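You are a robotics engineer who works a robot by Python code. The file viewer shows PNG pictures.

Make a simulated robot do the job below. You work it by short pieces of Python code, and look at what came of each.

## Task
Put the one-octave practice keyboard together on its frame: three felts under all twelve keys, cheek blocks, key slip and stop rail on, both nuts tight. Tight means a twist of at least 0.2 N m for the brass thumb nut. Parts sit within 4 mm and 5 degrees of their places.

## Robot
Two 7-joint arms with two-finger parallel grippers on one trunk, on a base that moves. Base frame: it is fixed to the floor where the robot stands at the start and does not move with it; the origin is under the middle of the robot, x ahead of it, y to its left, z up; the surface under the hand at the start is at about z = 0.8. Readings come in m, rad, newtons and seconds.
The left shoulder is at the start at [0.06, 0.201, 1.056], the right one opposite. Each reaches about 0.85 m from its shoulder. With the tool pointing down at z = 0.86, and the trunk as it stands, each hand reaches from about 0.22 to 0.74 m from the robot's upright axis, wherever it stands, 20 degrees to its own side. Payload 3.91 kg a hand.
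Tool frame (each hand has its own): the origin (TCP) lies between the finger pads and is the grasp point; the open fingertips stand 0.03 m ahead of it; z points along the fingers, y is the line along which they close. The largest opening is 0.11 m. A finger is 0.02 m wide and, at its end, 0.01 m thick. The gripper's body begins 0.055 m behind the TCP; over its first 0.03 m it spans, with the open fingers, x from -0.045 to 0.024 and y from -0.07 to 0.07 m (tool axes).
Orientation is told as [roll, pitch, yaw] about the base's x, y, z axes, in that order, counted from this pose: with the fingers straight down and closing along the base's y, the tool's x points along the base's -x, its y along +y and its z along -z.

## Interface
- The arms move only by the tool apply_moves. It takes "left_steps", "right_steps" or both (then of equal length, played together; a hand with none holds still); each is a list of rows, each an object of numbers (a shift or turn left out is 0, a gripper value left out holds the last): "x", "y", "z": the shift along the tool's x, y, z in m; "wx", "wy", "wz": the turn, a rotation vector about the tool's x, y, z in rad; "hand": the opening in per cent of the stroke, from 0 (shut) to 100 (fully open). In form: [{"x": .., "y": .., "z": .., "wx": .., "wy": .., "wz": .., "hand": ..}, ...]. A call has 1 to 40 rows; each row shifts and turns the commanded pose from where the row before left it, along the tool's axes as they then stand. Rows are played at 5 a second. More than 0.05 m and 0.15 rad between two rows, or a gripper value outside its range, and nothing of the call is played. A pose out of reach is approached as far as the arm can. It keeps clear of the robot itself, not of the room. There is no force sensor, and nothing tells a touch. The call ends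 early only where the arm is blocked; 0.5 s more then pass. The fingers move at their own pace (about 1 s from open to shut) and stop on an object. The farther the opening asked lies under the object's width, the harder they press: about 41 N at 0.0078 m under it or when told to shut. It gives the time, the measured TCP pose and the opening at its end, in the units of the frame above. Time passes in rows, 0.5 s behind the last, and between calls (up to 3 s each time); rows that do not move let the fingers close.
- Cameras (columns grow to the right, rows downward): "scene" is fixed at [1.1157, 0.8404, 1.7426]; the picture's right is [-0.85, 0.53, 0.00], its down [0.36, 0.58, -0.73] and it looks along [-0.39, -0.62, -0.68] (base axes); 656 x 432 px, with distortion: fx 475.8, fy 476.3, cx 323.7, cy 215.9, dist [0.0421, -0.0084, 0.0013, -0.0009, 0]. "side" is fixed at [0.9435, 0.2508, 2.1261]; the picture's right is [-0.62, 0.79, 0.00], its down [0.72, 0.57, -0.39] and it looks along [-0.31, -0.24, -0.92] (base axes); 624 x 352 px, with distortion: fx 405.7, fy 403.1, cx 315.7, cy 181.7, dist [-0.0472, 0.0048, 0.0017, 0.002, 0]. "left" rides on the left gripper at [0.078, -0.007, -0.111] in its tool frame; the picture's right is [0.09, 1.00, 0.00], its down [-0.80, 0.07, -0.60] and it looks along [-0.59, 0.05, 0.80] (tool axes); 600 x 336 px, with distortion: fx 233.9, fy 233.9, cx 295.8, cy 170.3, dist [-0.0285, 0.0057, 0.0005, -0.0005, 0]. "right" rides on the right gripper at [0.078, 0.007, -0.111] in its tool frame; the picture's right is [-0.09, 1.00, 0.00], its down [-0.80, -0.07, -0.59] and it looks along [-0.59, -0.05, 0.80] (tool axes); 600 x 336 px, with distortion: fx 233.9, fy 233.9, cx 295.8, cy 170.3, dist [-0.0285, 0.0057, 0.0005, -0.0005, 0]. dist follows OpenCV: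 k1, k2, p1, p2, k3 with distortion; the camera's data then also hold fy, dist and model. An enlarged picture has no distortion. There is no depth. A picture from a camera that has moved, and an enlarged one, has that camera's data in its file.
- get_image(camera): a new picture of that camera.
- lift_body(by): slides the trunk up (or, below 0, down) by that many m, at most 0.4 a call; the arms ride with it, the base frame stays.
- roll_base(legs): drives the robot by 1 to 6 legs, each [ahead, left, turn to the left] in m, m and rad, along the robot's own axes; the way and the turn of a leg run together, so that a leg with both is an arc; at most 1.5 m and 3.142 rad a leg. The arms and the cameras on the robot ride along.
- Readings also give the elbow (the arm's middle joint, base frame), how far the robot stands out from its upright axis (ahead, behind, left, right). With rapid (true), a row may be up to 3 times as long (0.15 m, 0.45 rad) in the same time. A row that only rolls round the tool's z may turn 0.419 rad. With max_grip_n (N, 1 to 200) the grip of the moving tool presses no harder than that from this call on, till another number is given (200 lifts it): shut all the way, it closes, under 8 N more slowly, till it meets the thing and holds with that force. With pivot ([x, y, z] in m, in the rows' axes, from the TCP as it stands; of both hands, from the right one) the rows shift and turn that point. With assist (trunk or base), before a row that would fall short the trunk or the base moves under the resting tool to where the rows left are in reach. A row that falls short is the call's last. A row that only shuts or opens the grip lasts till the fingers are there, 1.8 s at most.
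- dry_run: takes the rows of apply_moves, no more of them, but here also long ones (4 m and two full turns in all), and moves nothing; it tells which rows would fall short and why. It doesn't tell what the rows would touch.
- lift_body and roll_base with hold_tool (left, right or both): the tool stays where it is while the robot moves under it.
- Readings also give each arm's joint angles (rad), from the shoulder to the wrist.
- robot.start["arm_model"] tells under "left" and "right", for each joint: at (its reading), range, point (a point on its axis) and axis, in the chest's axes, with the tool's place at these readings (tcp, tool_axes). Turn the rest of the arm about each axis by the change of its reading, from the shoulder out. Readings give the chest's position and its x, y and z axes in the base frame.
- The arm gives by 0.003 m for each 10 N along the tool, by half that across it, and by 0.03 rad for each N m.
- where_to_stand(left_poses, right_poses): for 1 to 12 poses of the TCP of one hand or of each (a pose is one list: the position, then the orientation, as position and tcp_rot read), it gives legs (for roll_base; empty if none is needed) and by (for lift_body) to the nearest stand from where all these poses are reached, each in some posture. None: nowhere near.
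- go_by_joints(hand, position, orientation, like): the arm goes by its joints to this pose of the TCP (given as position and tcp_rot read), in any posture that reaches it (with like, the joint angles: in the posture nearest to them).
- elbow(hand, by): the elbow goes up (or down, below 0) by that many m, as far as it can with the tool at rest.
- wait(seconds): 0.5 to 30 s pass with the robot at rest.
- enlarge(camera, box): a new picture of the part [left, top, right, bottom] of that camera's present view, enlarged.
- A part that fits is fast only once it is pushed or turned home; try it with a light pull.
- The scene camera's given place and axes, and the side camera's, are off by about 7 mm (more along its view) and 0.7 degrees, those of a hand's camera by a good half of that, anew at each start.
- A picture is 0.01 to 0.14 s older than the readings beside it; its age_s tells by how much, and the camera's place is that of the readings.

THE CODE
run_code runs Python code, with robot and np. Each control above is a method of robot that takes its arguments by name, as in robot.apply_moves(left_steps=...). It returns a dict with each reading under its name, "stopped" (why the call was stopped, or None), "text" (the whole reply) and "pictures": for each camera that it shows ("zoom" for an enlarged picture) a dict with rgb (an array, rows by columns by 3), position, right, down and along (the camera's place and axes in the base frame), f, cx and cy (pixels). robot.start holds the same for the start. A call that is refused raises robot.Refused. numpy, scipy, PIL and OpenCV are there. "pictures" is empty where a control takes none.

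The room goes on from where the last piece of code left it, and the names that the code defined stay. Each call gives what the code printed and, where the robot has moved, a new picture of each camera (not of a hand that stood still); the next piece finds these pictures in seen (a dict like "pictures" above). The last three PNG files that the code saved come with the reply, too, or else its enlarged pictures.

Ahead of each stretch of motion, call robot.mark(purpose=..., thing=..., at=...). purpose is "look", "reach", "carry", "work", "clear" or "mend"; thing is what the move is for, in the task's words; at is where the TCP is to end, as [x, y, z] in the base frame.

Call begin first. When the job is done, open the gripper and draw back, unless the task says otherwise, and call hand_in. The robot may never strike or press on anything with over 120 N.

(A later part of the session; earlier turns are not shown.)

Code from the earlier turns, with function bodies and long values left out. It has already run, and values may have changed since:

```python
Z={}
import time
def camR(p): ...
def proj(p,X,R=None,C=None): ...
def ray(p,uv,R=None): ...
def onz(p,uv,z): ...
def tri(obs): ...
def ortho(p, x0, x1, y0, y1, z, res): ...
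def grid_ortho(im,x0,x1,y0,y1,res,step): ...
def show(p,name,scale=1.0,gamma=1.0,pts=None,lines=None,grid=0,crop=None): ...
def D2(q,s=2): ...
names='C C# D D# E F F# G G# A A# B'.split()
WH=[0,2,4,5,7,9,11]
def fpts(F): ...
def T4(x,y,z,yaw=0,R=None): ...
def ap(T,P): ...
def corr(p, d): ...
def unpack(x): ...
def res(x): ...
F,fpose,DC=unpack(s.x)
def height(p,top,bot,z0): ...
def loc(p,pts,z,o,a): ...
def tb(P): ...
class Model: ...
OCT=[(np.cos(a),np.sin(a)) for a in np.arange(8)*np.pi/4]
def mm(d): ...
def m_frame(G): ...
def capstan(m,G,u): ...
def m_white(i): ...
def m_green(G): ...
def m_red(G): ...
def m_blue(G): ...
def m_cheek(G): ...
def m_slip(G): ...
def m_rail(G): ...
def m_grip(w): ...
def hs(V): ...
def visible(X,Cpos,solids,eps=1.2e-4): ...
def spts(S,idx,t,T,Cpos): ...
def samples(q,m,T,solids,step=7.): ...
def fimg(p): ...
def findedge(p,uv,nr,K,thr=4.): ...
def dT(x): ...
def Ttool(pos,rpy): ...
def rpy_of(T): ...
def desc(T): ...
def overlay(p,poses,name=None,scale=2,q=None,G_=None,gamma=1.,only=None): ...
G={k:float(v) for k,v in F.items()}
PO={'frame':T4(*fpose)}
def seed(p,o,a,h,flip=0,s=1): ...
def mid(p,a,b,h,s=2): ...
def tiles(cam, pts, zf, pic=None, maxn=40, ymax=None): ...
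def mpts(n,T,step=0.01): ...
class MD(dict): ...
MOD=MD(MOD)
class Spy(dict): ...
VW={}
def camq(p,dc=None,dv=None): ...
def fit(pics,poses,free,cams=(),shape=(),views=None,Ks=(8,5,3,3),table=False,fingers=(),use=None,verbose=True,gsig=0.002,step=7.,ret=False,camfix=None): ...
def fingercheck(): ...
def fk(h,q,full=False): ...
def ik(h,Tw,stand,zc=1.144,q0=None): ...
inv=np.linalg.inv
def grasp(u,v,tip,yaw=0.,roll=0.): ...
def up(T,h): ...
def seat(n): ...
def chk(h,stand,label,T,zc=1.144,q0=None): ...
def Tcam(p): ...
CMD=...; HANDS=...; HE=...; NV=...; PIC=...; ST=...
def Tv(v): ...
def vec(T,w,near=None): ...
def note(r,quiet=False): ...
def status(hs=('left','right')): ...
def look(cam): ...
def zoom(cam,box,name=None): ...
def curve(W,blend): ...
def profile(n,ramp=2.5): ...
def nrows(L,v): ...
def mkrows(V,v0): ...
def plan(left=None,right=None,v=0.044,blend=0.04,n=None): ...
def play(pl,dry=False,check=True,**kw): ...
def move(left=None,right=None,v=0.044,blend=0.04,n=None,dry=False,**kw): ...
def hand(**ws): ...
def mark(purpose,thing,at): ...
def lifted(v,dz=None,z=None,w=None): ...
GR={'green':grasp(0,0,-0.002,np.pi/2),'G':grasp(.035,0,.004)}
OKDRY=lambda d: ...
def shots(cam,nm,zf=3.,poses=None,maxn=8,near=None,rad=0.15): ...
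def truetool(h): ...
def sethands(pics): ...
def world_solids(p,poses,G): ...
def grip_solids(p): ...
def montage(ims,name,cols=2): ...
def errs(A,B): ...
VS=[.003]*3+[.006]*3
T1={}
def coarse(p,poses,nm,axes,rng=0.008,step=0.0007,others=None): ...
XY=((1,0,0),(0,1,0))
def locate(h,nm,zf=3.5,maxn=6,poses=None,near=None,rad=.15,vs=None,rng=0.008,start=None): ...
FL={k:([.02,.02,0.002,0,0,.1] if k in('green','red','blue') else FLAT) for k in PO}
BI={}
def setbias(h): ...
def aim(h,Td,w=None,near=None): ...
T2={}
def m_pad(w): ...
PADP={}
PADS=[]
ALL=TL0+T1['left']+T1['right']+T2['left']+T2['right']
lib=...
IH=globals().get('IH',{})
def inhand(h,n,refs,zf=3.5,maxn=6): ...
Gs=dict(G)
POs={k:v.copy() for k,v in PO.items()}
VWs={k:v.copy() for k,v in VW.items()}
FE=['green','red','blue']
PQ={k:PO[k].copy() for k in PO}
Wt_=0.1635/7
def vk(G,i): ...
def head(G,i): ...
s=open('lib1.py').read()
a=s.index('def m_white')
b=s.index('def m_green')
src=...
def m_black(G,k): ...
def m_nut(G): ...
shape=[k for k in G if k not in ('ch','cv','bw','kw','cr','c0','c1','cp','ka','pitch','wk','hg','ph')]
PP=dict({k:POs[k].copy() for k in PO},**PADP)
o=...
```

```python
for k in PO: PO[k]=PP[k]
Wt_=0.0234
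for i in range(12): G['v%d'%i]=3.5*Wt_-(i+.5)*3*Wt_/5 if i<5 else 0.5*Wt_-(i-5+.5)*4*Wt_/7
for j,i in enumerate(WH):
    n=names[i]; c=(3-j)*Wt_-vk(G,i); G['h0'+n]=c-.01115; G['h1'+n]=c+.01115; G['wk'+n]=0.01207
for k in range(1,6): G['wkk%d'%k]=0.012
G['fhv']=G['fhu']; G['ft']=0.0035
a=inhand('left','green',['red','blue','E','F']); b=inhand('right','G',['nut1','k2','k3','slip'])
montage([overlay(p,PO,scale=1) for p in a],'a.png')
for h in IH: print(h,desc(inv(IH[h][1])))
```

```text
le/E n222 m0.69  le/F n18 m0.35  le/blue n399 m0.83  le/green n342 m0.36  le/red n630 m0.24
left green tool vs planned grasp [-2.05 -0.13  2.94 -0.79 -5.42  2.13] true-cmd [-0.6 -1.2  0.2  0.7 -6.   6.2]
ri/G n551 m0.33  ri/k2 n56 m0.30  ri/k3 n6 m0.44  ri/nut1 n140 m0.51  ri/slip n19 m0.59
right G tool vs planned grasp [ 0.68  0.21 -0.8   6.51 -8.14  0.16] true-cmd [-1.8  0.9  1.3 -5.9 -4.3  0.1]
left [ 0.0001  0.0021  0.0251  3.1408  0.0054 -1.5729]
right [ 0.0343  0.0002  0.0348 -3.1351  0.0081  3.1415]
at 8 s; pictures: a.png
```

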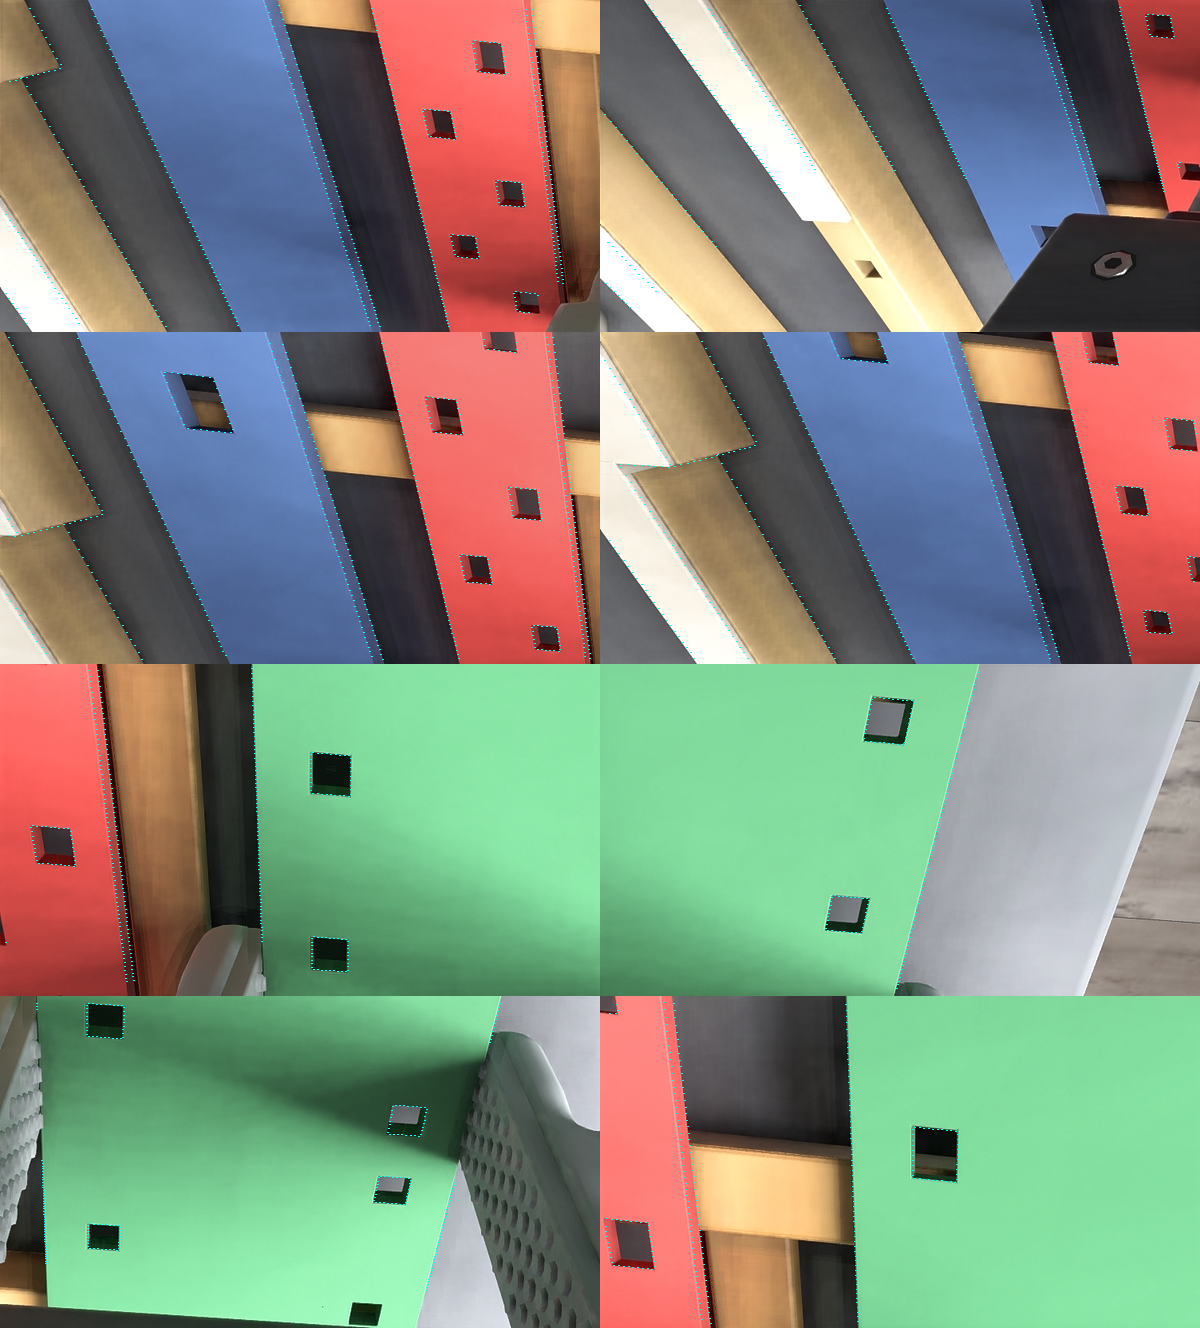

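```python
lib=r'''
def Tbase(): 
    c=ST['chest position']; return T4(*c,R=np.array(ST['chest axes']).T)
def ride(r,dv):
    "the commanded poses ride with the trunk or base: dv is the world transform"
    note(r)
    for h in CMD: CMD[h]=vec(dv@Tv(CMD[h]),CMD[h][6],CMD[h][5]+np.arctan2(dv[1,0],dv[0,0]))
    for h in IH: PO[IH[h][0]]=HANDS[h][0]@IH[h][1]
def roll(legs,**kw):
    b0=np.array(ST['robot x, y, heading']); c0=np.array(ST['chest position']); a0=ST['chest axes'][0]
    r=robot.roll_base(legs=legs,**kw); c1=np.array(r['chest position']); a1=r['chest axes'][0]
    A=T4(*c0,np.arctan2(a0[1],a0[0])); B=T4(*c1,np.arctan2(a1[1],a1[0])); ride(r,B@inv(A)); return r
'''
open('lib9.py','w').write(lib); exec(lib)
mark('carry','green felt and key G',CMD['left'][:3]+[0.17,-0.08,0.09])
r=robot.lift_body(by=0.09); ride(r,T4(0,0,0.09)); print(r['text']); status()
r=roll([[0.17,-0.08,0.0]]); print(r['text']); status()
```

```text
t: 9.4
left_position: [0.2548, 0.3816, 0.9262]
left_tcp_rot: [-0.001, -0.007, 1.689]
left_grip_width: 0.0668
left_joint angles: [0.246, 0.363, -0.55, 2.309, -0.257, 0.283, 1.182]
left_elbow: [0.1735, 0.3387, 1.4284]
right_position: [0.3164, -0.24, 0.925]
right_tcp_rot: [0.003, 0.001, -1.422]
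right_grip_width: 0.0114
right_joint angles: [0.082, 0.499, -0.093, 2.334, -0.897, 0.387, 2.108]
right_elbow: [0.2209, -0.319, 1.4201]
trunk travel left (down, up): [-0.59, 0.0]
robot x, y, heading: [-0.0029, -0.0023, -0.004]
stands out: [0.374, 0.287, 0.433, 0.381]
chest position: [0.0023, -0.0003, 1.1445]
chest axes: [[1.0, 0.0, -0.0013], [0.0, 1.0, -0.0002], [0.0013, 0.0002, 1.0]]
left at [ 0.2548  0.3816  0.9262 -0.001  -0.007   1.689   0.0668] minus cmd (mm,mrad) [-0.5 -0.9  0.2 -2.7 -3.8  6.6] q [0.246, 0.363, -0.55, 2.309, -0.257, 0.283, 1.182] elbow [0.1735, 0.3387, 1.4284]
right at [ 0.3164 -0.24    0.925   0.003   0.001  -1.422   0.0114] minus cmd (mm,mrad) [-0.7  1.3  2.1 -0.1  2.6  4.8] q [0.082, 0.499, -0.093, 2.334, -0.897, 0.387, 2.108] elbow [0.2209, -0.319, 1.4201]
t 9.4 chest [0.0023, -0.0003, 1.1445] base [-0.0029, -0.0023, -0.004]
t: 11.3
left_position: [0.426, 0.3026, 0.9262]
left_tcp_rot: [0.0, -0.007, 1.689]
left_grip_width: 0.0668
left_joint angles: [0.244, 0.363, -0.55, 2.309, -0.257, 0.284, 1.183]
left_elbow: [0.3475, 0.258, 1.4312]
right_position: [0.4867, -0.3203, 0.9247]
right_tcp_rot: [0.001, 0.001, -1.422]
right_grip_width: 0.0114
right_joint angles: [0.086, 0.499, -0.093, 2.332, -0.895, 0.387, 2.103]
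right_elbow: [0.3914, -0.3929, 1.4194]
trunk travel left (down, up): [-0.589, 0.001]
robot x, y, heading: [0.1726, -0.0773, -0.001]
stands out: [0.375, 0.287, 0.433, 0.382]
chest position: [0.1708, -0.0782, 1.1441]
chest axes: [[1.0, 0.0, -0.0018], [0.0, 1.0, -0.0001], [0.0018, 0.0001, 1.0]]
left at [ 0.426   0.3026  0.9262  0.     -0.007   1.689   0.0668] minus cmd (mm,mrad) [ 2.2 -2.   0.6 -1.7 -3.8  6.6] q [0.244, 0.363, -0.55, 2.309, -0.257, 0.284, 1.183] elbow [0.3475, 0.258, 1.4312]
right at [ 0.4867 -0.3203  0.9247  0.001   0.001  -1.422   0.0114] minus cmd (mm,mrad) [ 1.1 -1.1  2.2 -2.1  2.6  4.8] q [0.086, 0.499, -0.093, 2.332, -0.895, 0.387, 2.103] elbow [0.3914, -0.3929, 1.4194]
t 11.3 chest [0.1708, -0.0782, 1.1441] base [0.1726, -0.0773, -0.001]
at 11 s; pictures: scene, right, left, side
```

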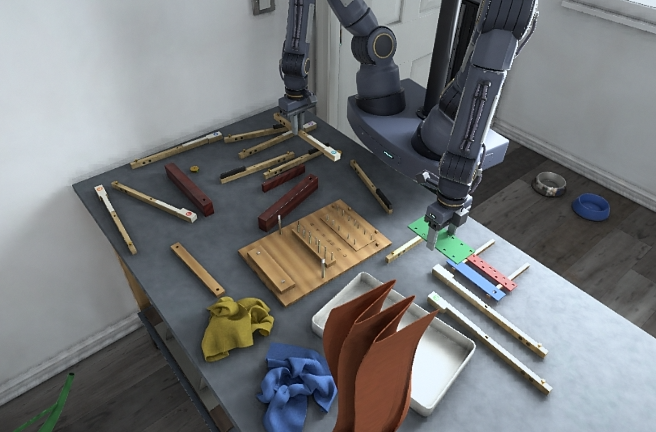

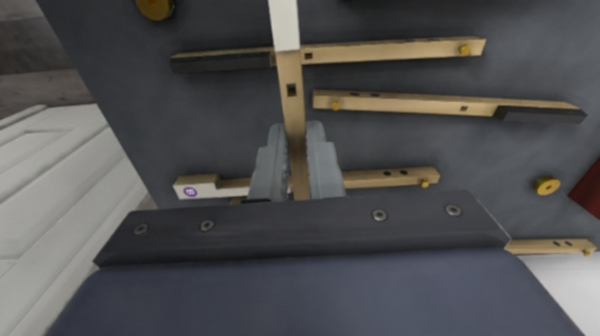

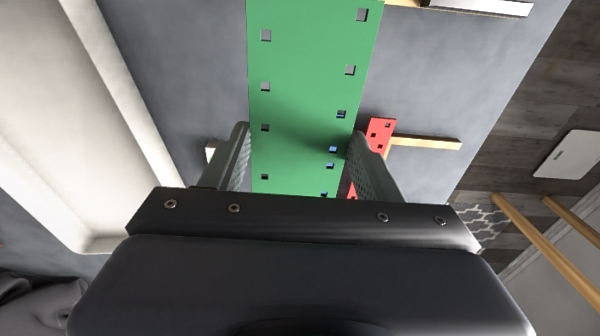

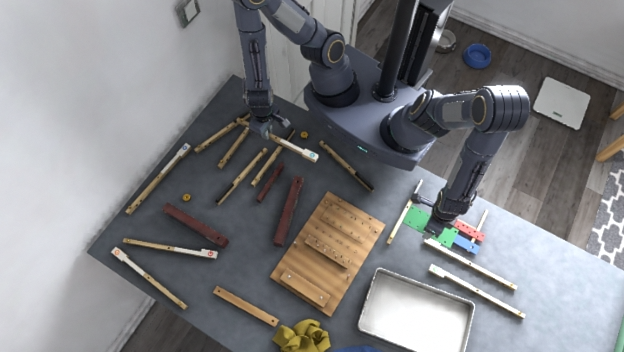

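```python
lib=r'''
def prism(a,b,r):
    a,b=np.asarray(a,float),np.asarray(b,float); d=(b-a)/np.linalg.norm(b-a); e=np.cross(d,[0.3,0.5,0.81]); e/=np.linalg.norm(e); f=np.cross(d,e)
    return np.array([p+r*(c*e+s*f) for p in (a-d*r*.7,b+d*r*.7) for c,s in OCT])
def robot_solids():
    Tc=Tbase(); out=[ap(Tc,Model.R4(-.09,.2,-.235,.235,-.245)+Model.R4(-.09,.2,-.235,.235,-.15))]
    for h in ('left','right'):
        P=ap(Tc,fk(h,ST[h+'_joint angles'],True)[1]); T=HANDS[h][0]
        out+=[prism(P[0],P[1],.08),prism(P[1],P[3],.07),prism(P[3],P[5],.065),prism(P[5],ap(T,[0,0,-.13]),.055)]
        out+=[ap(T,Model.R4(.02,.105,-.035,.035,-.15)+Model.R4(.02,.105,-.035,.035,-.09)),ap(T,Model.R4(-.06,0,-.03,.03,-.125)+Model.R4(-.06,0,-.03,.03,-.05))]
    return out
def look(cam):
    if cam not in PIC:
        p=robot.get_image(camera=cam)['pictures'][cam]; p['cam']=cam
        if cam in HE: HANDS[cam]=(Tcam(p)@inv(HE[cam]),HANDS[cam][1]); p['view']=cam+str(NV[0])
        else: p['extra']=robot_solids()
        p['hands']=dict(HANDS); PIC[cam]=p
    return PIC[cam]
def zoom(cam,box,name=None):
    b=look(cam); p=robot.enlarge(camera=cam,box=[int(round(b_)) for b_ in box])['pictures']['zoom']; p['cam']=cam; p['hands']=dict(HANDS)
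    if cam in HE: p['view']=b['view']
    else: p['extra']=b['extra']
    if name: Z[name]=p
    return p
def zoomat(cam,X,zf,name=None):
    b=look(cam); H,W=b['rgb'].shape[:2]; c=proj(camq(b),X)[0]; w,h=W/zf,H/zf
    x0=np.clip(c[0]-w/2,0,W-w); y0=np.clip(c[1]-h/2,0,H-h); return zoom(cam,[x0,y0,x0+w,y0+h],name)
def put_T(h,slot,dz=0.,d=None):
    "tool pose that sets the held part dz above its seat (d: further offset in the part's axes)"
    return up(PO['frame']@seat(slot)@(np.eye(4) if d is None else dT(np.asarray(d,float))),dz)@inv(IH[h][1])
'''
open('lib10.py','w').write(lib); exec(lib)
BI['left']=np.array([1.5,-2.5,0.3,0,-4,5])*1e-3
t=aim('left',put_T('left','green',0.025)); print(t)
mark('carry','green felt',t)
move(left=[lifted(t,z=0.915),t],blend=0.04,v=0.04); status(['left'])
```

```text
[ 0.5492  0.0796  0.8646  0.0008 -0.0014  1.6589  0.    ]
left at [ 0.5495  0.0798  0.866  -0.005  -0.005   1.661   0.0668] minus cmd (mm,mrad) [ 0.3  0.2  1.4 -5.8 -3.6  2.1] q [-0.438, 0.923, -0.457, 2.087, 0.037, 0.23, 1.768] elbow [0.4728, 0.0837, 1.3744]
t 14.2 chest [0.1708, -0.0787, 1.1442] base [0.1725, -0.0772, -0.001]
at 14 s; pictures: scene, left, side
```

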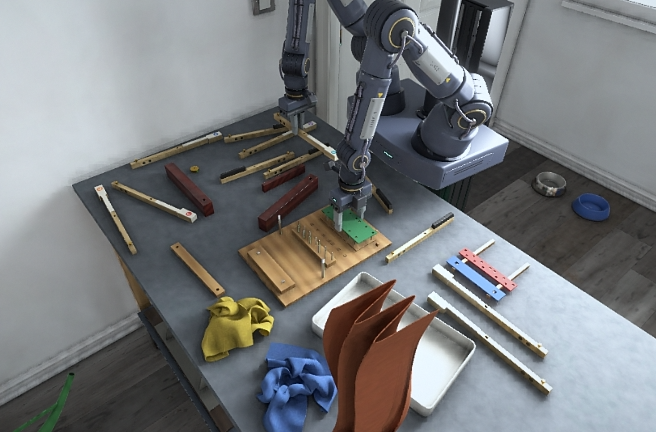

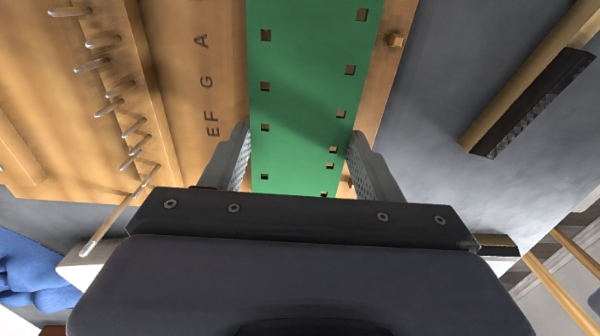

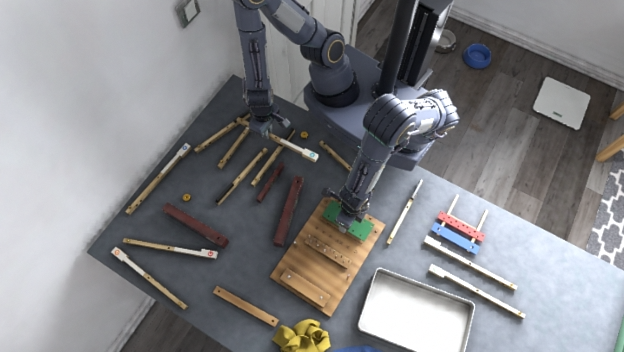

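```python
lib=r'''
PLACED=globals().get('PLACED',[])
def sync(h):
    if h in IH: PO[IH[h][0]]=truetool(h)@IH[h][1]
def hover(h,slot,refs=None,rng=0.006,fixed=('scene','side'),sig=None,zf=3.5,rad=.16,pic=True):
    n=IH[h][0]; refs=refs or ['frame']+PLACED; b=look(h); VW[b['view']]=np.zeros(6)
    for g in IH: PO[IH[g][0]]=HANDS[g][0]@IH[g][1]
    d=coarse(b,PO,refs,XY,rng); VW[b['view']][:3]-=d; sync(h)
    fit([b],PO,{},views=VS,Ks=(2.5,2,1.5),step=4,use=refs,verbose=False); sync(h)
    Tr=shots(h,refs,3.,maxn=5,near=HANDS[h][0][:3,3],rad=rad)
    fit(Tr,PO,{},views=VS,Ks=(4,3),use=refs,verbose=False); sync(h)
    Th=shots(h,[n],4.5,maxn=4); Tf_=[p for c in fixed for p in shots(c,[n],6,maxn=2)]
    S=PO['frame']@seat(slot); prior=PO[n].copy(); sig=sig or [.0007,.0005,.0007,.005,.008,.005]
    print('from grip  ',errs(PO[n],S))
    if Tf_:
        Q=dict(PO); fit(Tf_,Q,{n:sig},Ks=(5,3,2),use=[n],verbose=False); print('fixed cams ',errs(Q[n],S))
    Q=dict(PO); fit(Tr+Th,Q,{n:sig},views=VS,Ks=(5,3,2.5),use=refs+[n],verbose=False); print('hand cam   ',errs(Q[n],S))
    PO[n]=Q[n]; o=fit(Tr+Th+Tf_,PO,{n:sig},views=VS,Ks=(3,2.5),use=refs+[n]); e=errs(PO[n],S)
    print('joint      ',e,'sd',np.round(o[('p',n)][1]*1000,2)); print('slip in grip',errs(inv(truetool(h))@PO[n],IH[h][1]))
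    IH[h]=(n,inv(truetool(h))@PO[n]); setbias(h); print('true-cmd',np.round(BI[h]*1000,1),'tool in part',desc(inv(IH[h][1])))
    if pic:
        montage([overlay(p,PO,scale=1) for p in (Tr+Th)[:8]],'a.png')
        if Tf_: montage([overlay(p,PO,scale=1.2) for p in Tf_],'b.png')
    return Tr,Th,Tf_
'''
open('lib11.py','w').write(lib); exec(lib)
HV=hover('left','green')
```

```text
from grip   [-1.78  2.67 25.98  1.98 -4.79 -2.44]
fixed cams  [ -1.68   2.47  26.03  -3.43 -10.55  -1.5 ]
hand cam    [-1.78  2.65 26.02  1.85 -7.41 -3.19]
le/frame n518 m0.41  le/green n563 m0.46  sc/frame n528 m0.30  sc/green n188 m0.28  si/frame n315 m0.27  si/green n105 m0.28
joint       [-1.74  2.61 26.02 -0.36 -8.33 -3.42] sd [0.05 0.03 0.06 1.03 1.43 0.46]
slip in grip [ 0.04 -0.07  0.11  0.13 -3.01  0.05]
true-cmd [-0.7 -0.   1.2 -5.3 -3.5  1.6] tool in part [ 0.0002  0.0021  0.0249  3.1378  0.0053 -1.573 ]
at 14 s; pictures: a.png, b.png
```

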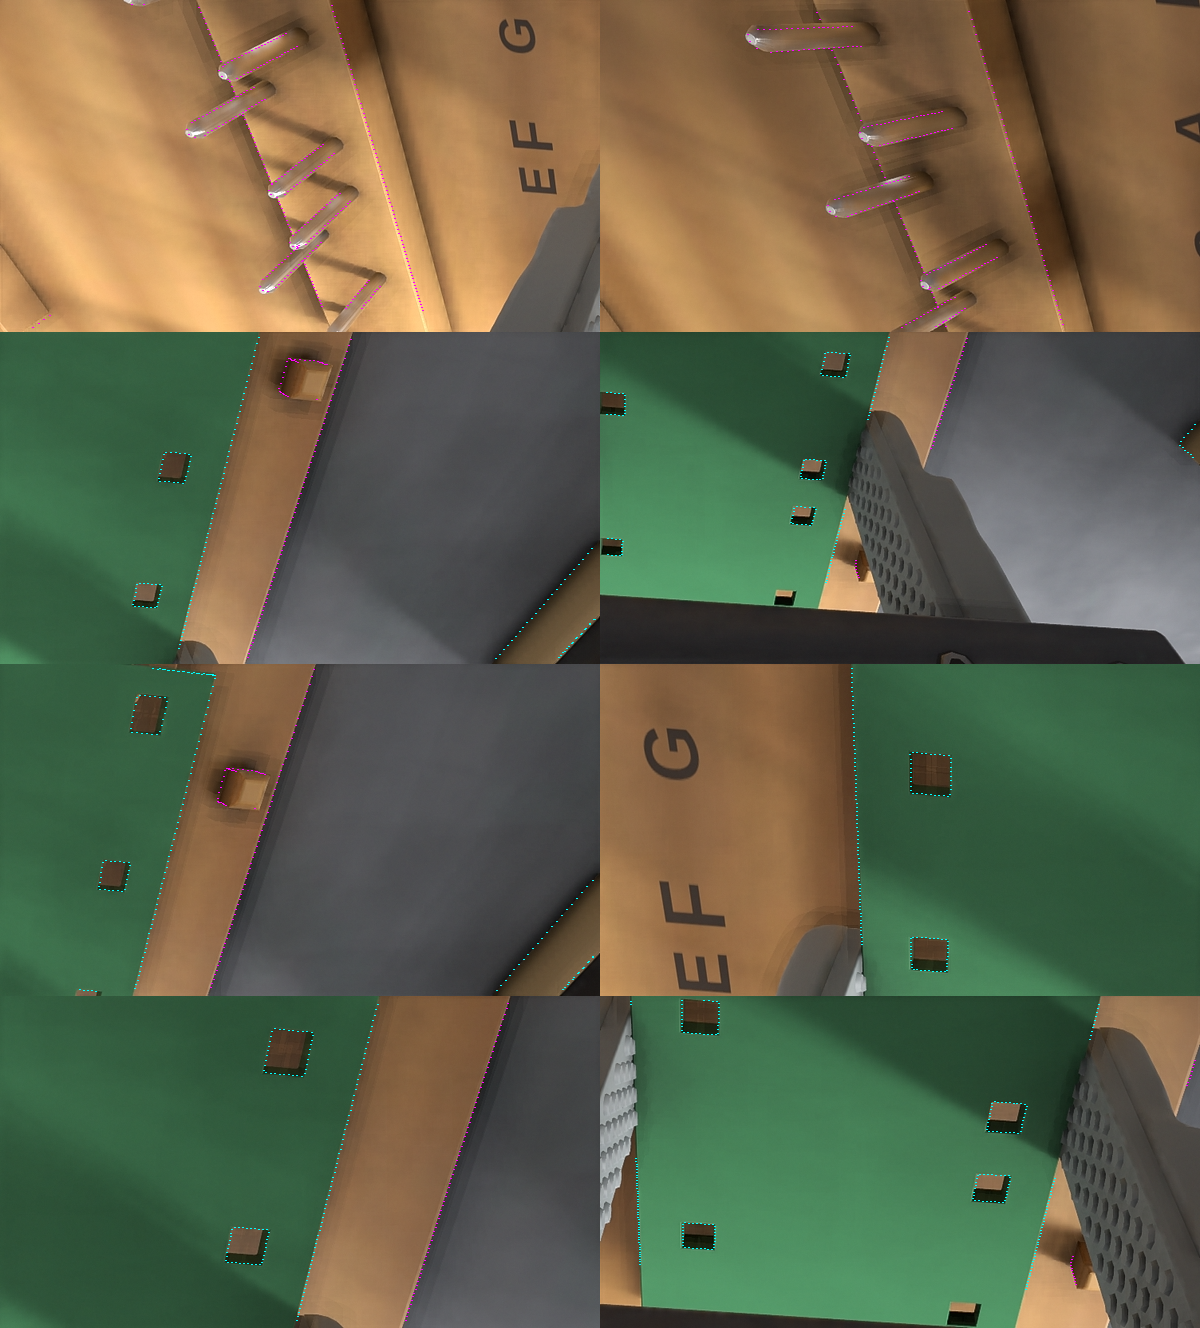

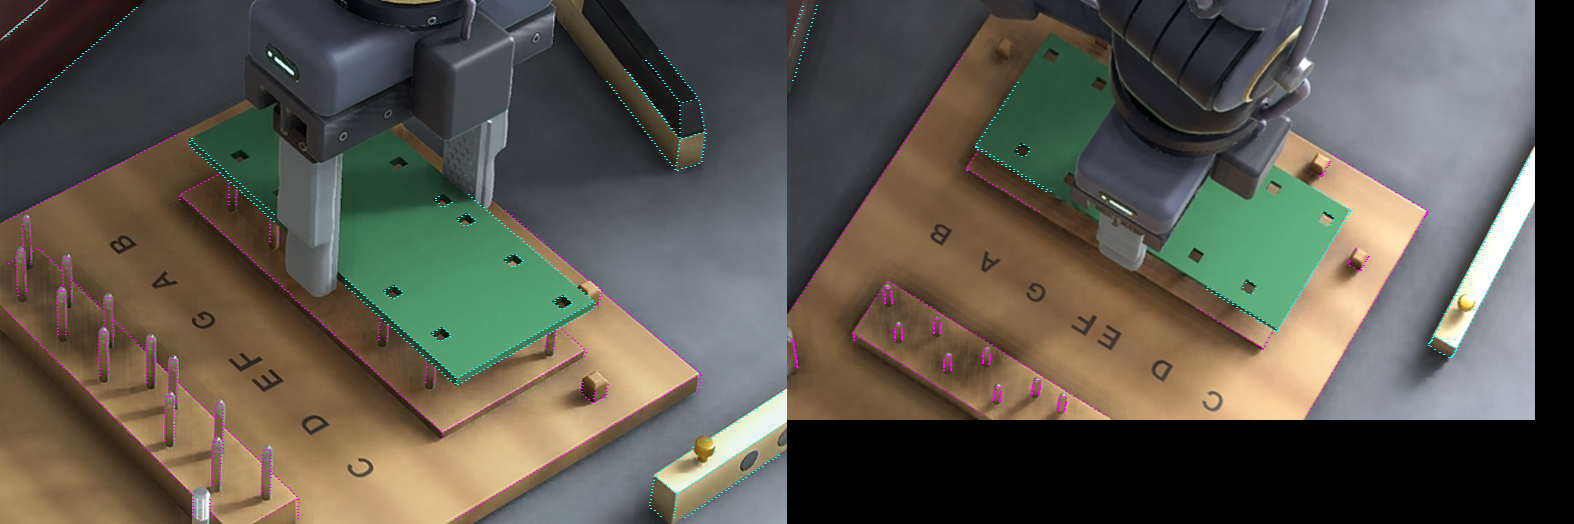

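```python
t=aim('left',put_T('left','green',0.021))
mark('carry','green felt',t)
move(left=[t],n=3); status(['left'])
time.sleep(1.0)
HV=hover('left','green',pic=False); status(['left'])
```

```text
left at [ 0.5527  0.0763  0.8608  0.008  -0.002   1.672   0.0668] minus cmd (mm,mrad) [ 1.3 -0.9  1.3 -1.1 -0.3  9.7] q [-0.431, 0.944, -0.449, 2.059, 0.047, 0.248, 1.772] elbow [0.4775, 0.0822, 1.3694]
t 15.0 chest [0.1709, -0.0787, 1.1441] base [0.1725, -0.0772, -0.001]
from grip   [ 1.43 -0.89 20.73  0.16  5.09  6.21]
fixed cams  [ 1.38 -0.97 20.68 -3.93  2.88  7.99]
hand cam    [ 1.37 -0.94 20.75  0.17  6.84  6.21]
le/frame n584 m0.41  le/green n482 m0.59  sc/frame n520 m0.32  sc/green n173 m0.27  si/frame n337 m0.38  si/green n106 m0.43
joint       [ 1.32 -0.93 20.66 -1.89  5.4   5.8 ] sd [0.05 0.03 0.06 1.05 1.53 0.49]
slip in grip [-0.01 -0.03  0.06  0.07  2.2   0.81]
true-cmd [ 0.8 -0.7  0.8 -2.1 -1.6  6.5] tool in part [ 0.0001  0.0022  0.0249  3.14    0.0052 -1.5738]
left at [ 0.551   0.0777  0.8611  0.0081 -0.0037  1.6726  0.0668] minus cmd (mm,mrad) [-0.4  0.5  1.6 -1.  -2.  10.3] q [-0.431, 0.944, -0.449, 2.059, 0.047, 0.248, 1.772] elbow [0.4775, 0.0822, 1.3694]
t 15.0 chest [0.1709, -0.0787, 1.1441] base [0.1725, -0.0772, -0.001]
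at 15 s; pictures: scene, left, side, 321_zoom.png, 323_zoom.png, 325_zoom.png
```

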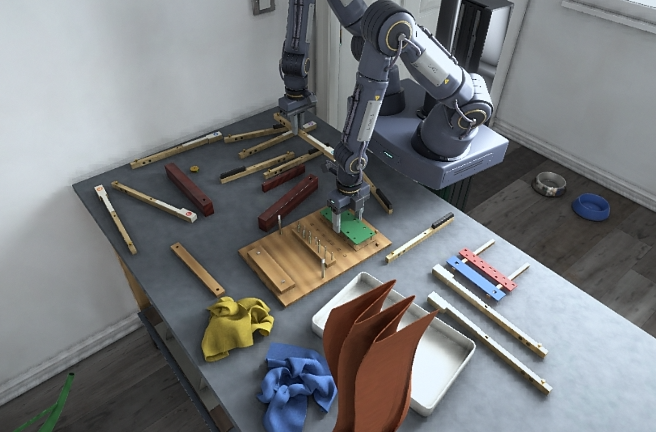

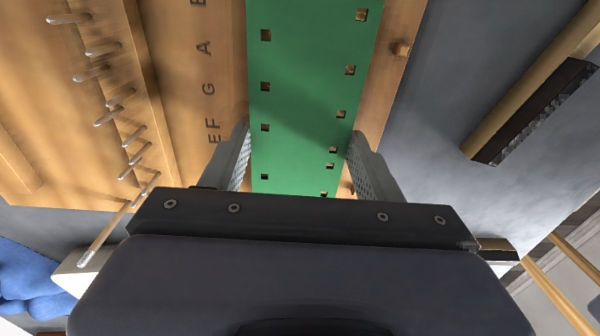

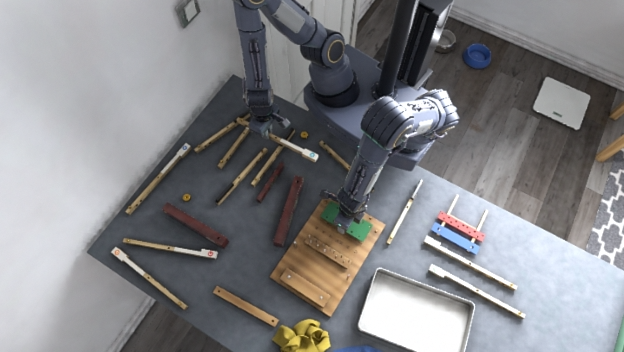

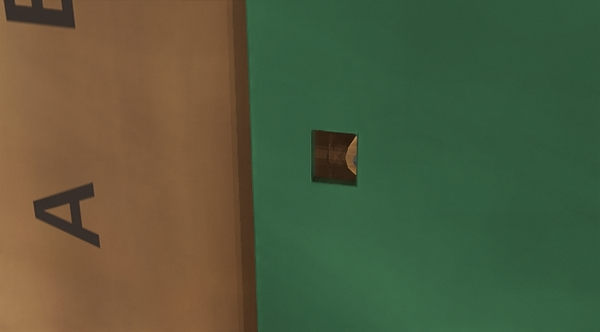

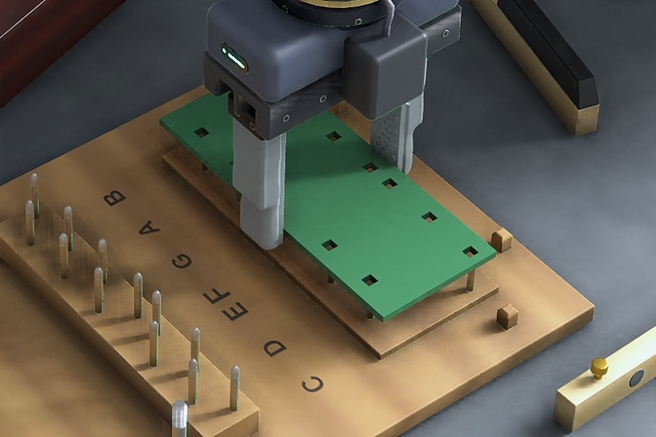

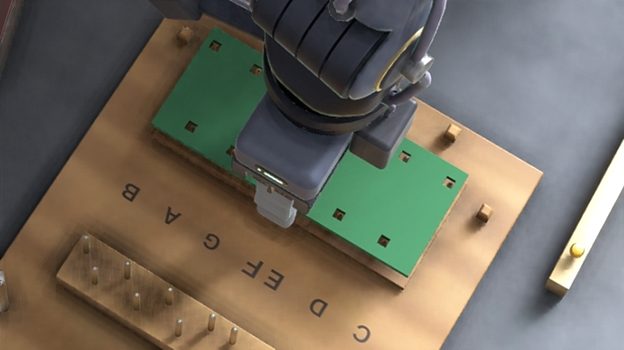

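```python
BH={'left':[np.array([-0.7,0,1.2,-5.3,-3.5,1.6])*1e-3,BI['left'].copy()]}
BI['left']=0.35*BH['left'][0]+0.65*BH['left'][1]
t=aim('left',put_T('left','green',0.012))
mark('carry','green felt',t)
move(left=[lifted(t,0.007),t],n=5,blend=0.002); status(['left'])
HV=hover('left','green')
```

```text
left at [ 0.5532  0.0782  0.8598  0.002  -0.006   1.665   0.0668] minus cmd (mm,mrad) [ 2.8  0.5  9.1 -2.8 -3.   6.7] q [-0.428, 0.951, -0.449, 2.056, 0.045, 0.241, 1.766] elbow [0.4806, 0.0844, 1.3685]
t 16.5 chest [0.1688, -0.0797, 1.1441] base [0.1724, -0.0772, -0.001]
from grip   [ 1.72 -0.32 19.4   2.04 -0.06  1.62]
fixed cams  [ 1.97 -0.15 19.42 -0.93 -2.91  2.65]
hand cam    [ 1.74 -0.16 19.4   2.97  0.41  0.32]
le/frame n597 m0.52  le/green n502 m0.55  sc/frame n518 m0.32  sc/green n173 m0.26  si/frame n336 m0.27  si/green n104 m0.29
joint       [ 1.79 -0.13 19.33  1.08  0.24  0.24] sd [0.05 0.03 0.06 1.05 1.53 0.48]
slip in grip [-0.02  0.01 -0.01  1.05 -0.33 -0.05]
true-cmd [ 2.1 -0.4  8.3 -2.7 -2.3  5.1] tool in part [ 0.0002  0.0022  0.0249  3.1397  0.0042 -1.5738]
at 16 s; pictures: scene, side, a.png, b.png
```

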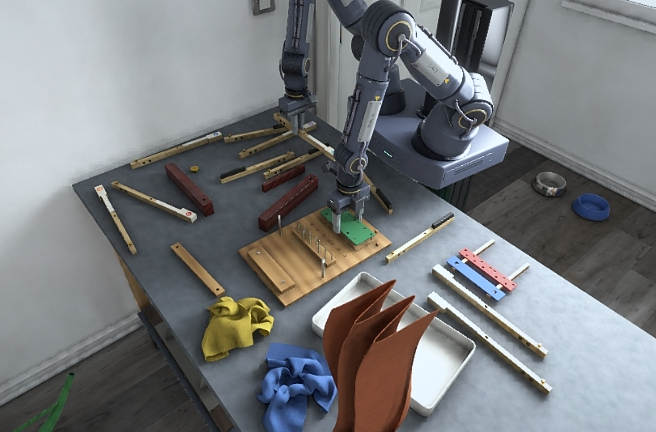

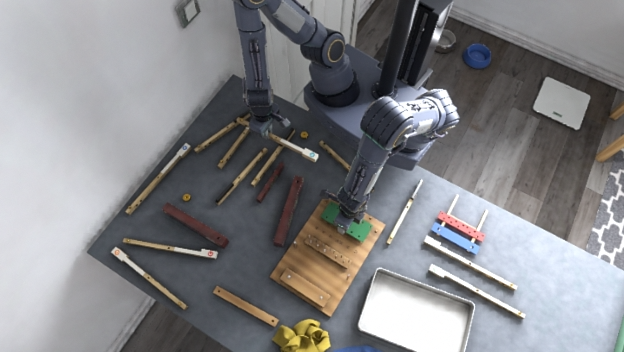

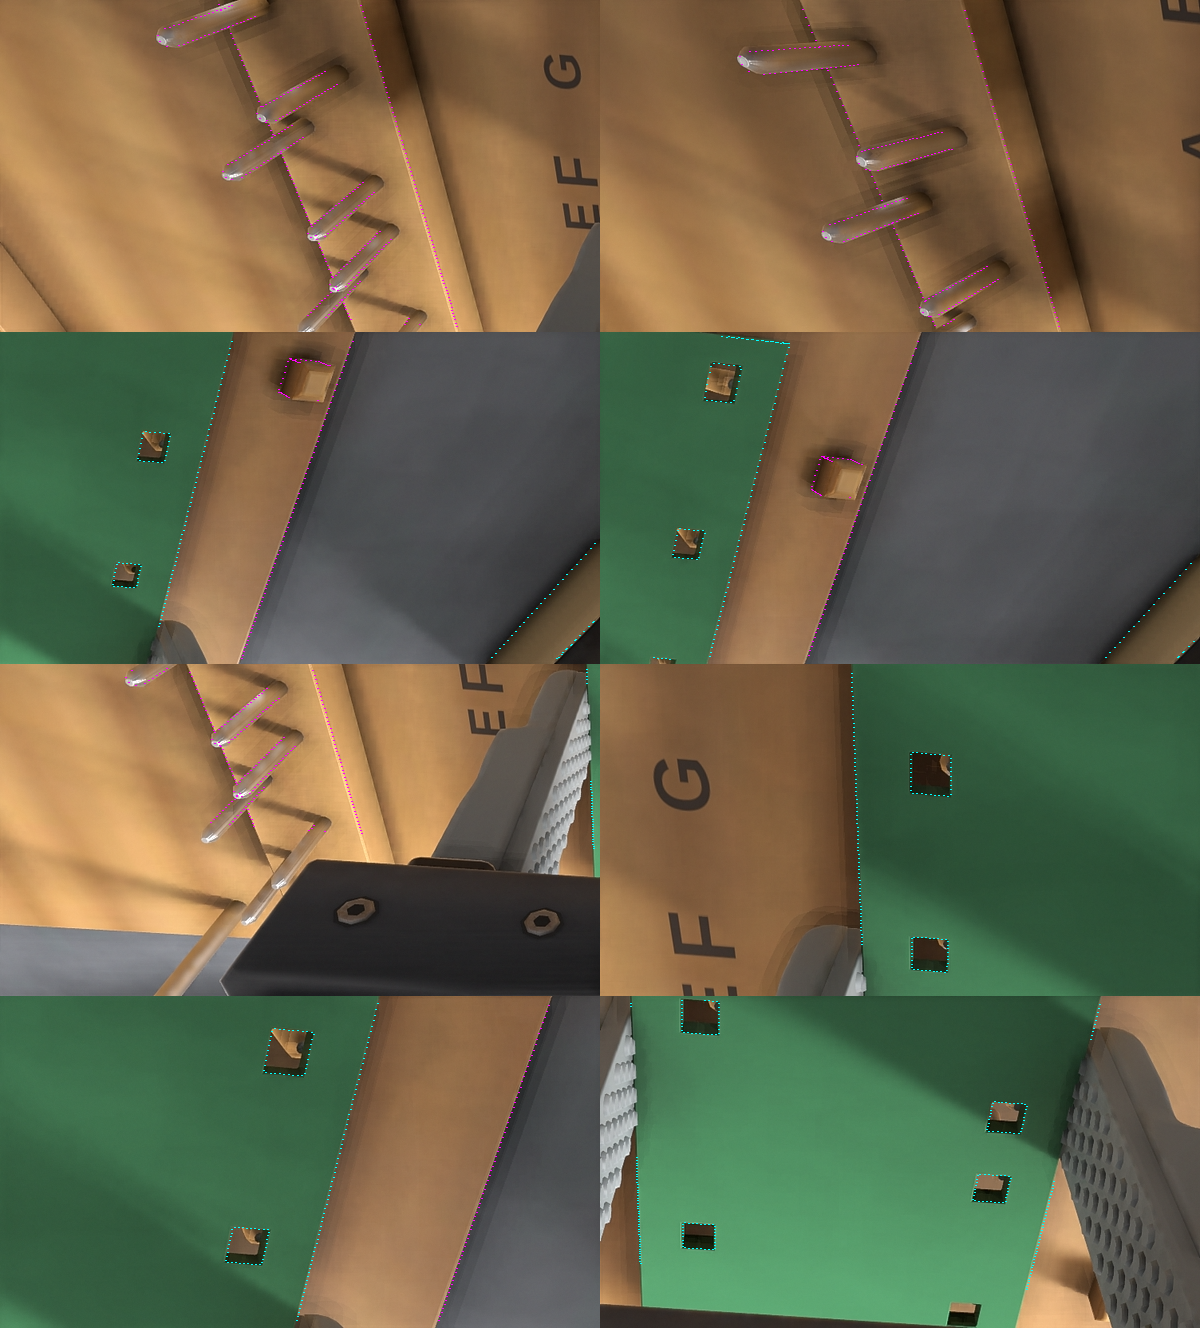

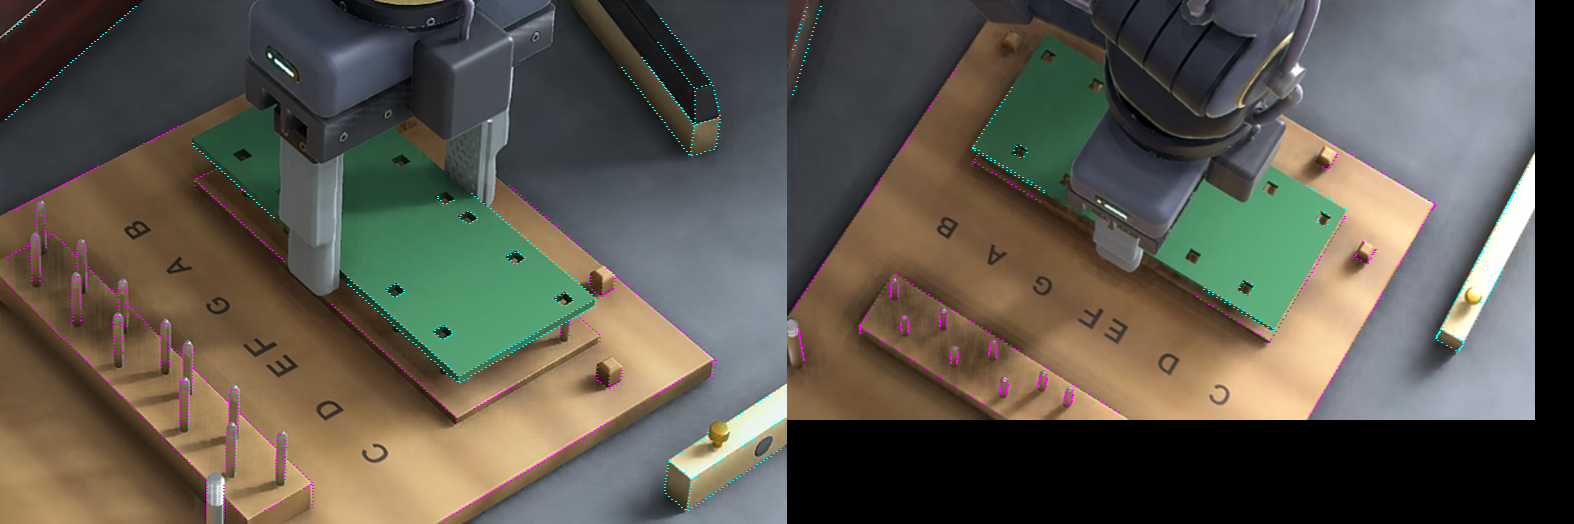

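```python
uF=PO['frame'][:3,0]; vF=PO['frame'][:3,1]
def shifted(v,du=0,dv=0,dz=0,dyaw=0,w=None):
    v=np.array(v,float); v[:3]+=du*PO['frame'][:3,0]+dv*PO['frame'][:3,1]+[0,0,dz]; v[5]+=dyaw
    if w is not None: v[6]=w
    return v
t=shifted(CMD['left'],du=-0.0014,dz=0.0072)
mark('mend','green felt',t)
move(left=[shifted(t,du=0.001),t],n=4,blend=0.001); status(['left'])
HV=hover('left','green',pic=False)
show(zoomat('left',ap(PO['green'],[0.024,-0.045,0]),6),'a.png',1.5)
```

```text
left at [ 0.5528  0.0785  0.8598  0.002  -0.006   1.665   0.0668] minus cmd (mm,mrad) [ 3.8  0.9  1.9 -2.8 -3.   6.7] q [-0.431, 0.948, -0.45, 2.063, 0.047, 0.237, 1.766] elbow [0.48, 0.0822, 1.3675]
t 17.4 chest [0.1719, -0.0795, 1.1449] base [0.1725, -0.0772, -0.001]
from grip   [ 1.46  0.28 19.38  3.9  -0.39  0.88]
fixed cams  [ 1.77  0.3  19.51 -0.45 -3.22  2.03]
hand cam    [ 1.44  0.3  19.42  4.15 -1.4  -0.18]
le/frame n608 m0.50  le/green n487 m0.52  sc/frame n526 m0.33  sc/green n173 m0.29  si/frame n334 m0.27  si/green n104 m0.33
joint       [ 1.55  0.32 19.38  1.71 -0.9  -0.22] sd [0.05 0.03 0.06 1.05 1.52 0.49]
slip in grip [ 0.05 -0.01  0.05 -0.42 -0.69 -0.56]
true-cmd [ 3.2  0.1  1.1 -3.1 -3.3  5.2] tool in part [ 0.0001  0.0022  0.0248  3.139   0.0046 -1.5732]
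at 17 s; pictures: scene, side, a.png
```

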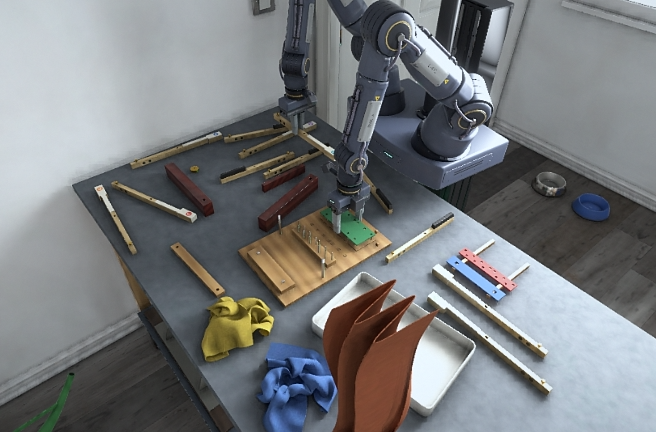

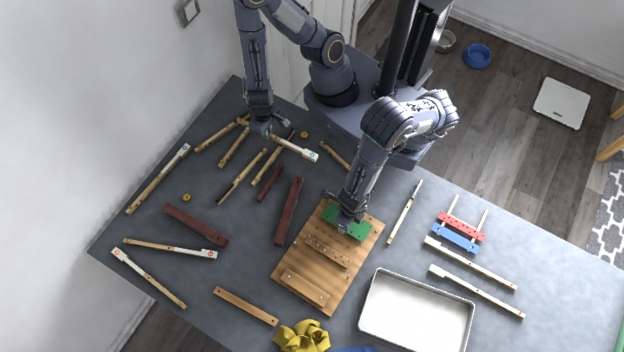

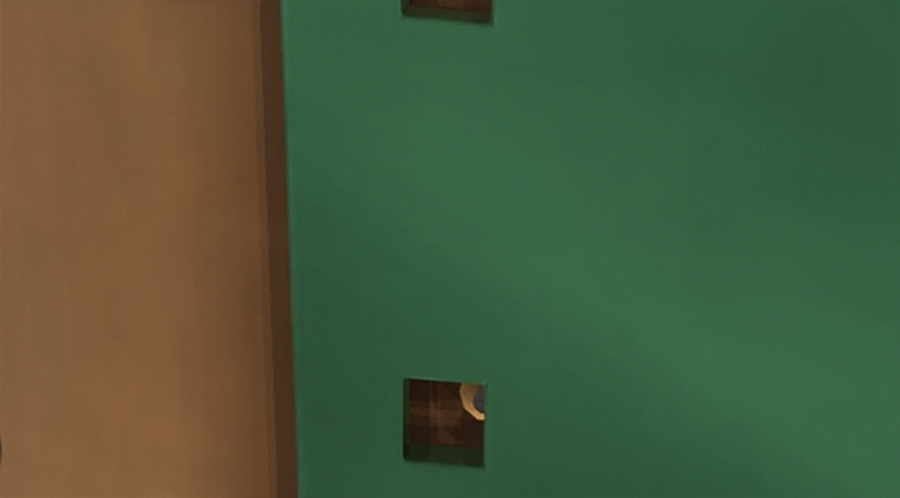

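```python
t=shifted(CMD['left'],dz=0.002)
mark('mend','green felt',t)
move(left=[t],n=2); status(['left'])
HV=hover('left','green',pic=False)
montage([show(zoomat('left',ap(PO['green'],[u,v,0]),6),None,1.5) for u,v in ((0.024,-0.045),(-0.024,-0.06))],'a.png',1)
```

```text
left at [ 0.5504  0.0777  0.8614  0.004  -0.008   1.665   0.0668] minus cmd (mm,mrad) [ 1.4  0.1  1.5 -0.8 -5.   6.7] q [-0.435, 0.942, -0.454, 2.07, 0.047, 0.237, 1.766] elbow [0.4788, 0.0826, 1.369]
t 18.1 chest [0.172, -0.0794, 1.145] base [0.1725, -0.0772, -0.001]
from grip   [-0.18  0.61 21.17  5.1   1.9   0.96]
fixed cams  [ 0.13  0.59 20.88 -0.14 -1.98  2.47]
hand cam    [-0.33  0.62 21.    4.5  -0.09 -0.15]
le/frame n614 m0.57  le/green n487 m0.51  sc/frame n522 m0.33  sc/green n174 m0.34  si/frame n334 m0.35  si/green n106 m0.36
joint       [-0.18  0.66 20.89  0.82  0.85 -0.26] sd [0.05 0.03 0.06 1.06 1.56 0.48]
slip in grip [-0.01  0.03 -0.07  0.17  0.24  0.01]
true-cmd [ 1.5  0.3  0.7 -1.6 -2.3  5.1] tool in part [ 0.0001  0.0021  0.0249  3.1392  0.0044 -1.5732]
at 18 s; pictures: scene, side, a.png
```

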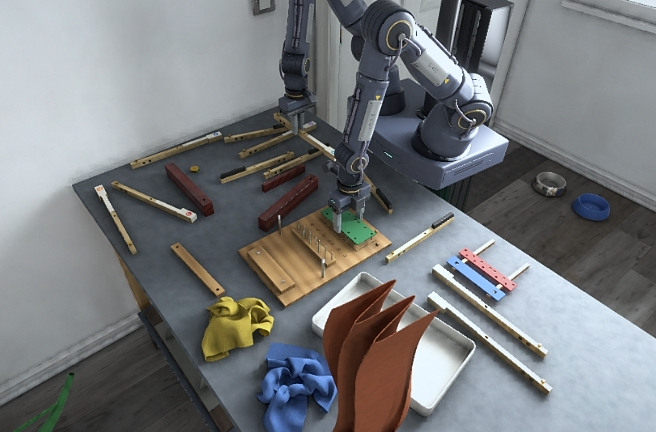

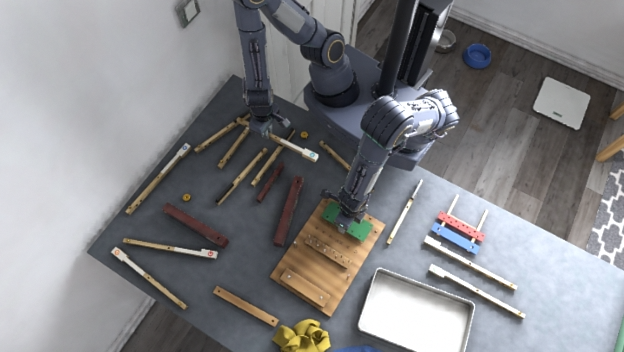

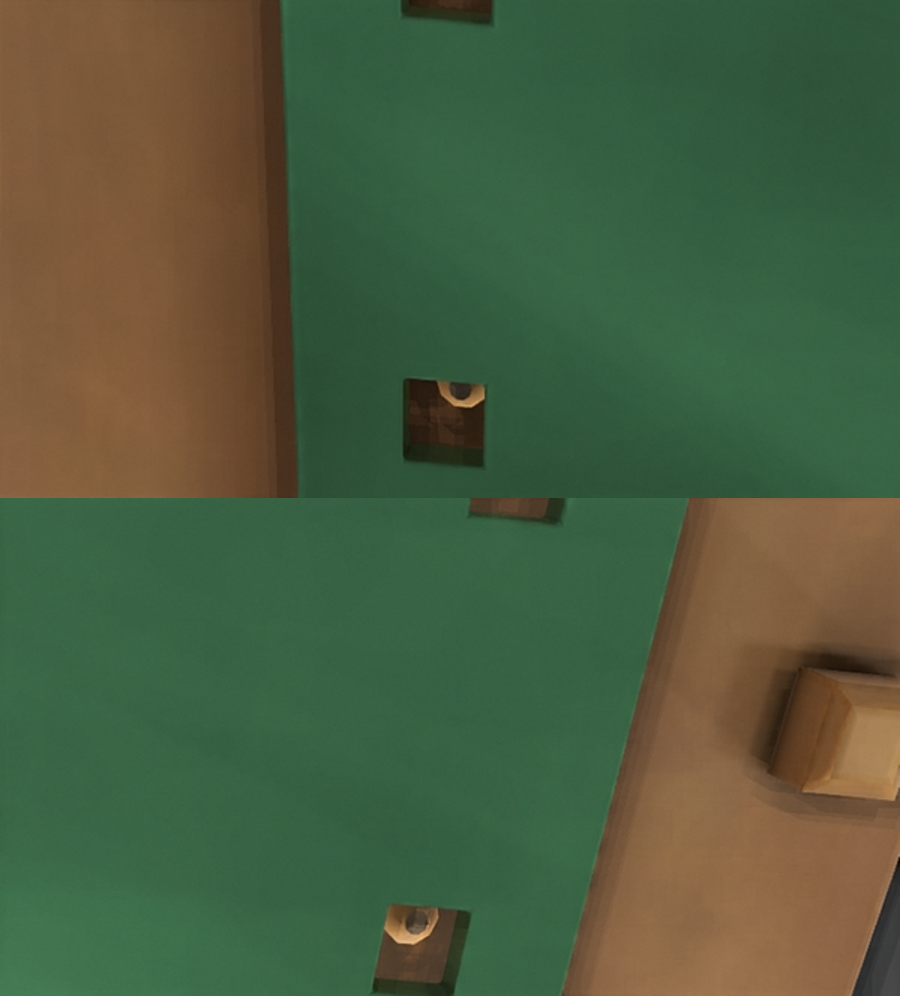

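```python
ztip=PO['frame'][2,3]+G['T']+G['fh']+0.0194
for (u,v),uv,i in (((0.024,-0.045),(460,389),8),((-0.024,-0.06),(417,921-498),9)):
    p=zoomat('left',ap(PO['green'],[u,v,0]),6); X=onz(camq(p),D2(uv,1.5),ztip)[0]
    print('tip in felt',(ap(inv(PO['green']),X)-[(G['uw'] if i in WH else G['ub'])-(G['uw']+G['ub'])/2,vk(G,i),0])*1000,'in frame',ap(inv(PO['frame']),X)*1000,vk(G,i))
t=shifted(CMD['left'],du=-0.0003,dv=-0.0005,dz=-0.008)
mark('carry','green felt',t)
move(left=[t],n=4); status(['left'])
HV=hover('left','green',pic=False)
montage([show(zoomat('left',ap(PO['green'],[u,v,0]),6),None,1.5) for u,v in ((0.024,-0.045),(-0.024,-0.06))],'a.png',1)
```

```text
tip in felt [-0.5942 -0.8236 -1.4452] in frame [ 89.6822 -35.2672  34.8283] -0.0351
tip in felt [-0.5346 -0.8187 -1.4749] in frame [ 41.7642 -48.621   34.8283] -0.048471428571428575
left at [ 0.5506  0.0771  0.8543  0.004  -0.006   1.664   0.0668] minus cmd (mm,mrad) [ 1.8  0.1  2.4 -0.8 -3.   5.7] q [-0.424, 0.965, -0.443, 2.059, 0.051, 0.222, 1.763] elbow [0.4825, 0.0797, 1.3625]
t 19.2 chest [0.1719, -0.0794, 1.1451] base [0.1724, -0.0772, -0.001]
from grip   [-0.06 -1.23 13.81 -0.53  1.96  1.56]
fixed cams  [ 0.27 -0.83 14.19 -0.95 -2.37  1.4 ]
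hand cam    [-0.08 -0.88 13.98  2.27  0.08 -2.01]
le/frame n489 m0.41  le/green n557 m0.51  sc/frame n517 m0.30  sc/green n171 m0.28  si/frame n336 m0.27  si/green n104 m0.35
joint       [ 0.   -0.84 14.    1.74  1.05 -1.77] sd [0.05 0.03 0.06 1.06 1.51 0.5 ]
slip in grip [ 0.01 -0.06  0.12 -0.52  0.56  0.23]
true-cmd [ 2.  -0.7  1.7 -1.9 -3.7  3.4] tool in part [ 0.0001  0.0022  0.0248  3.1398  0.0049 -1.5734]
at 19 s; pictures: scene, left, side, a.png
```

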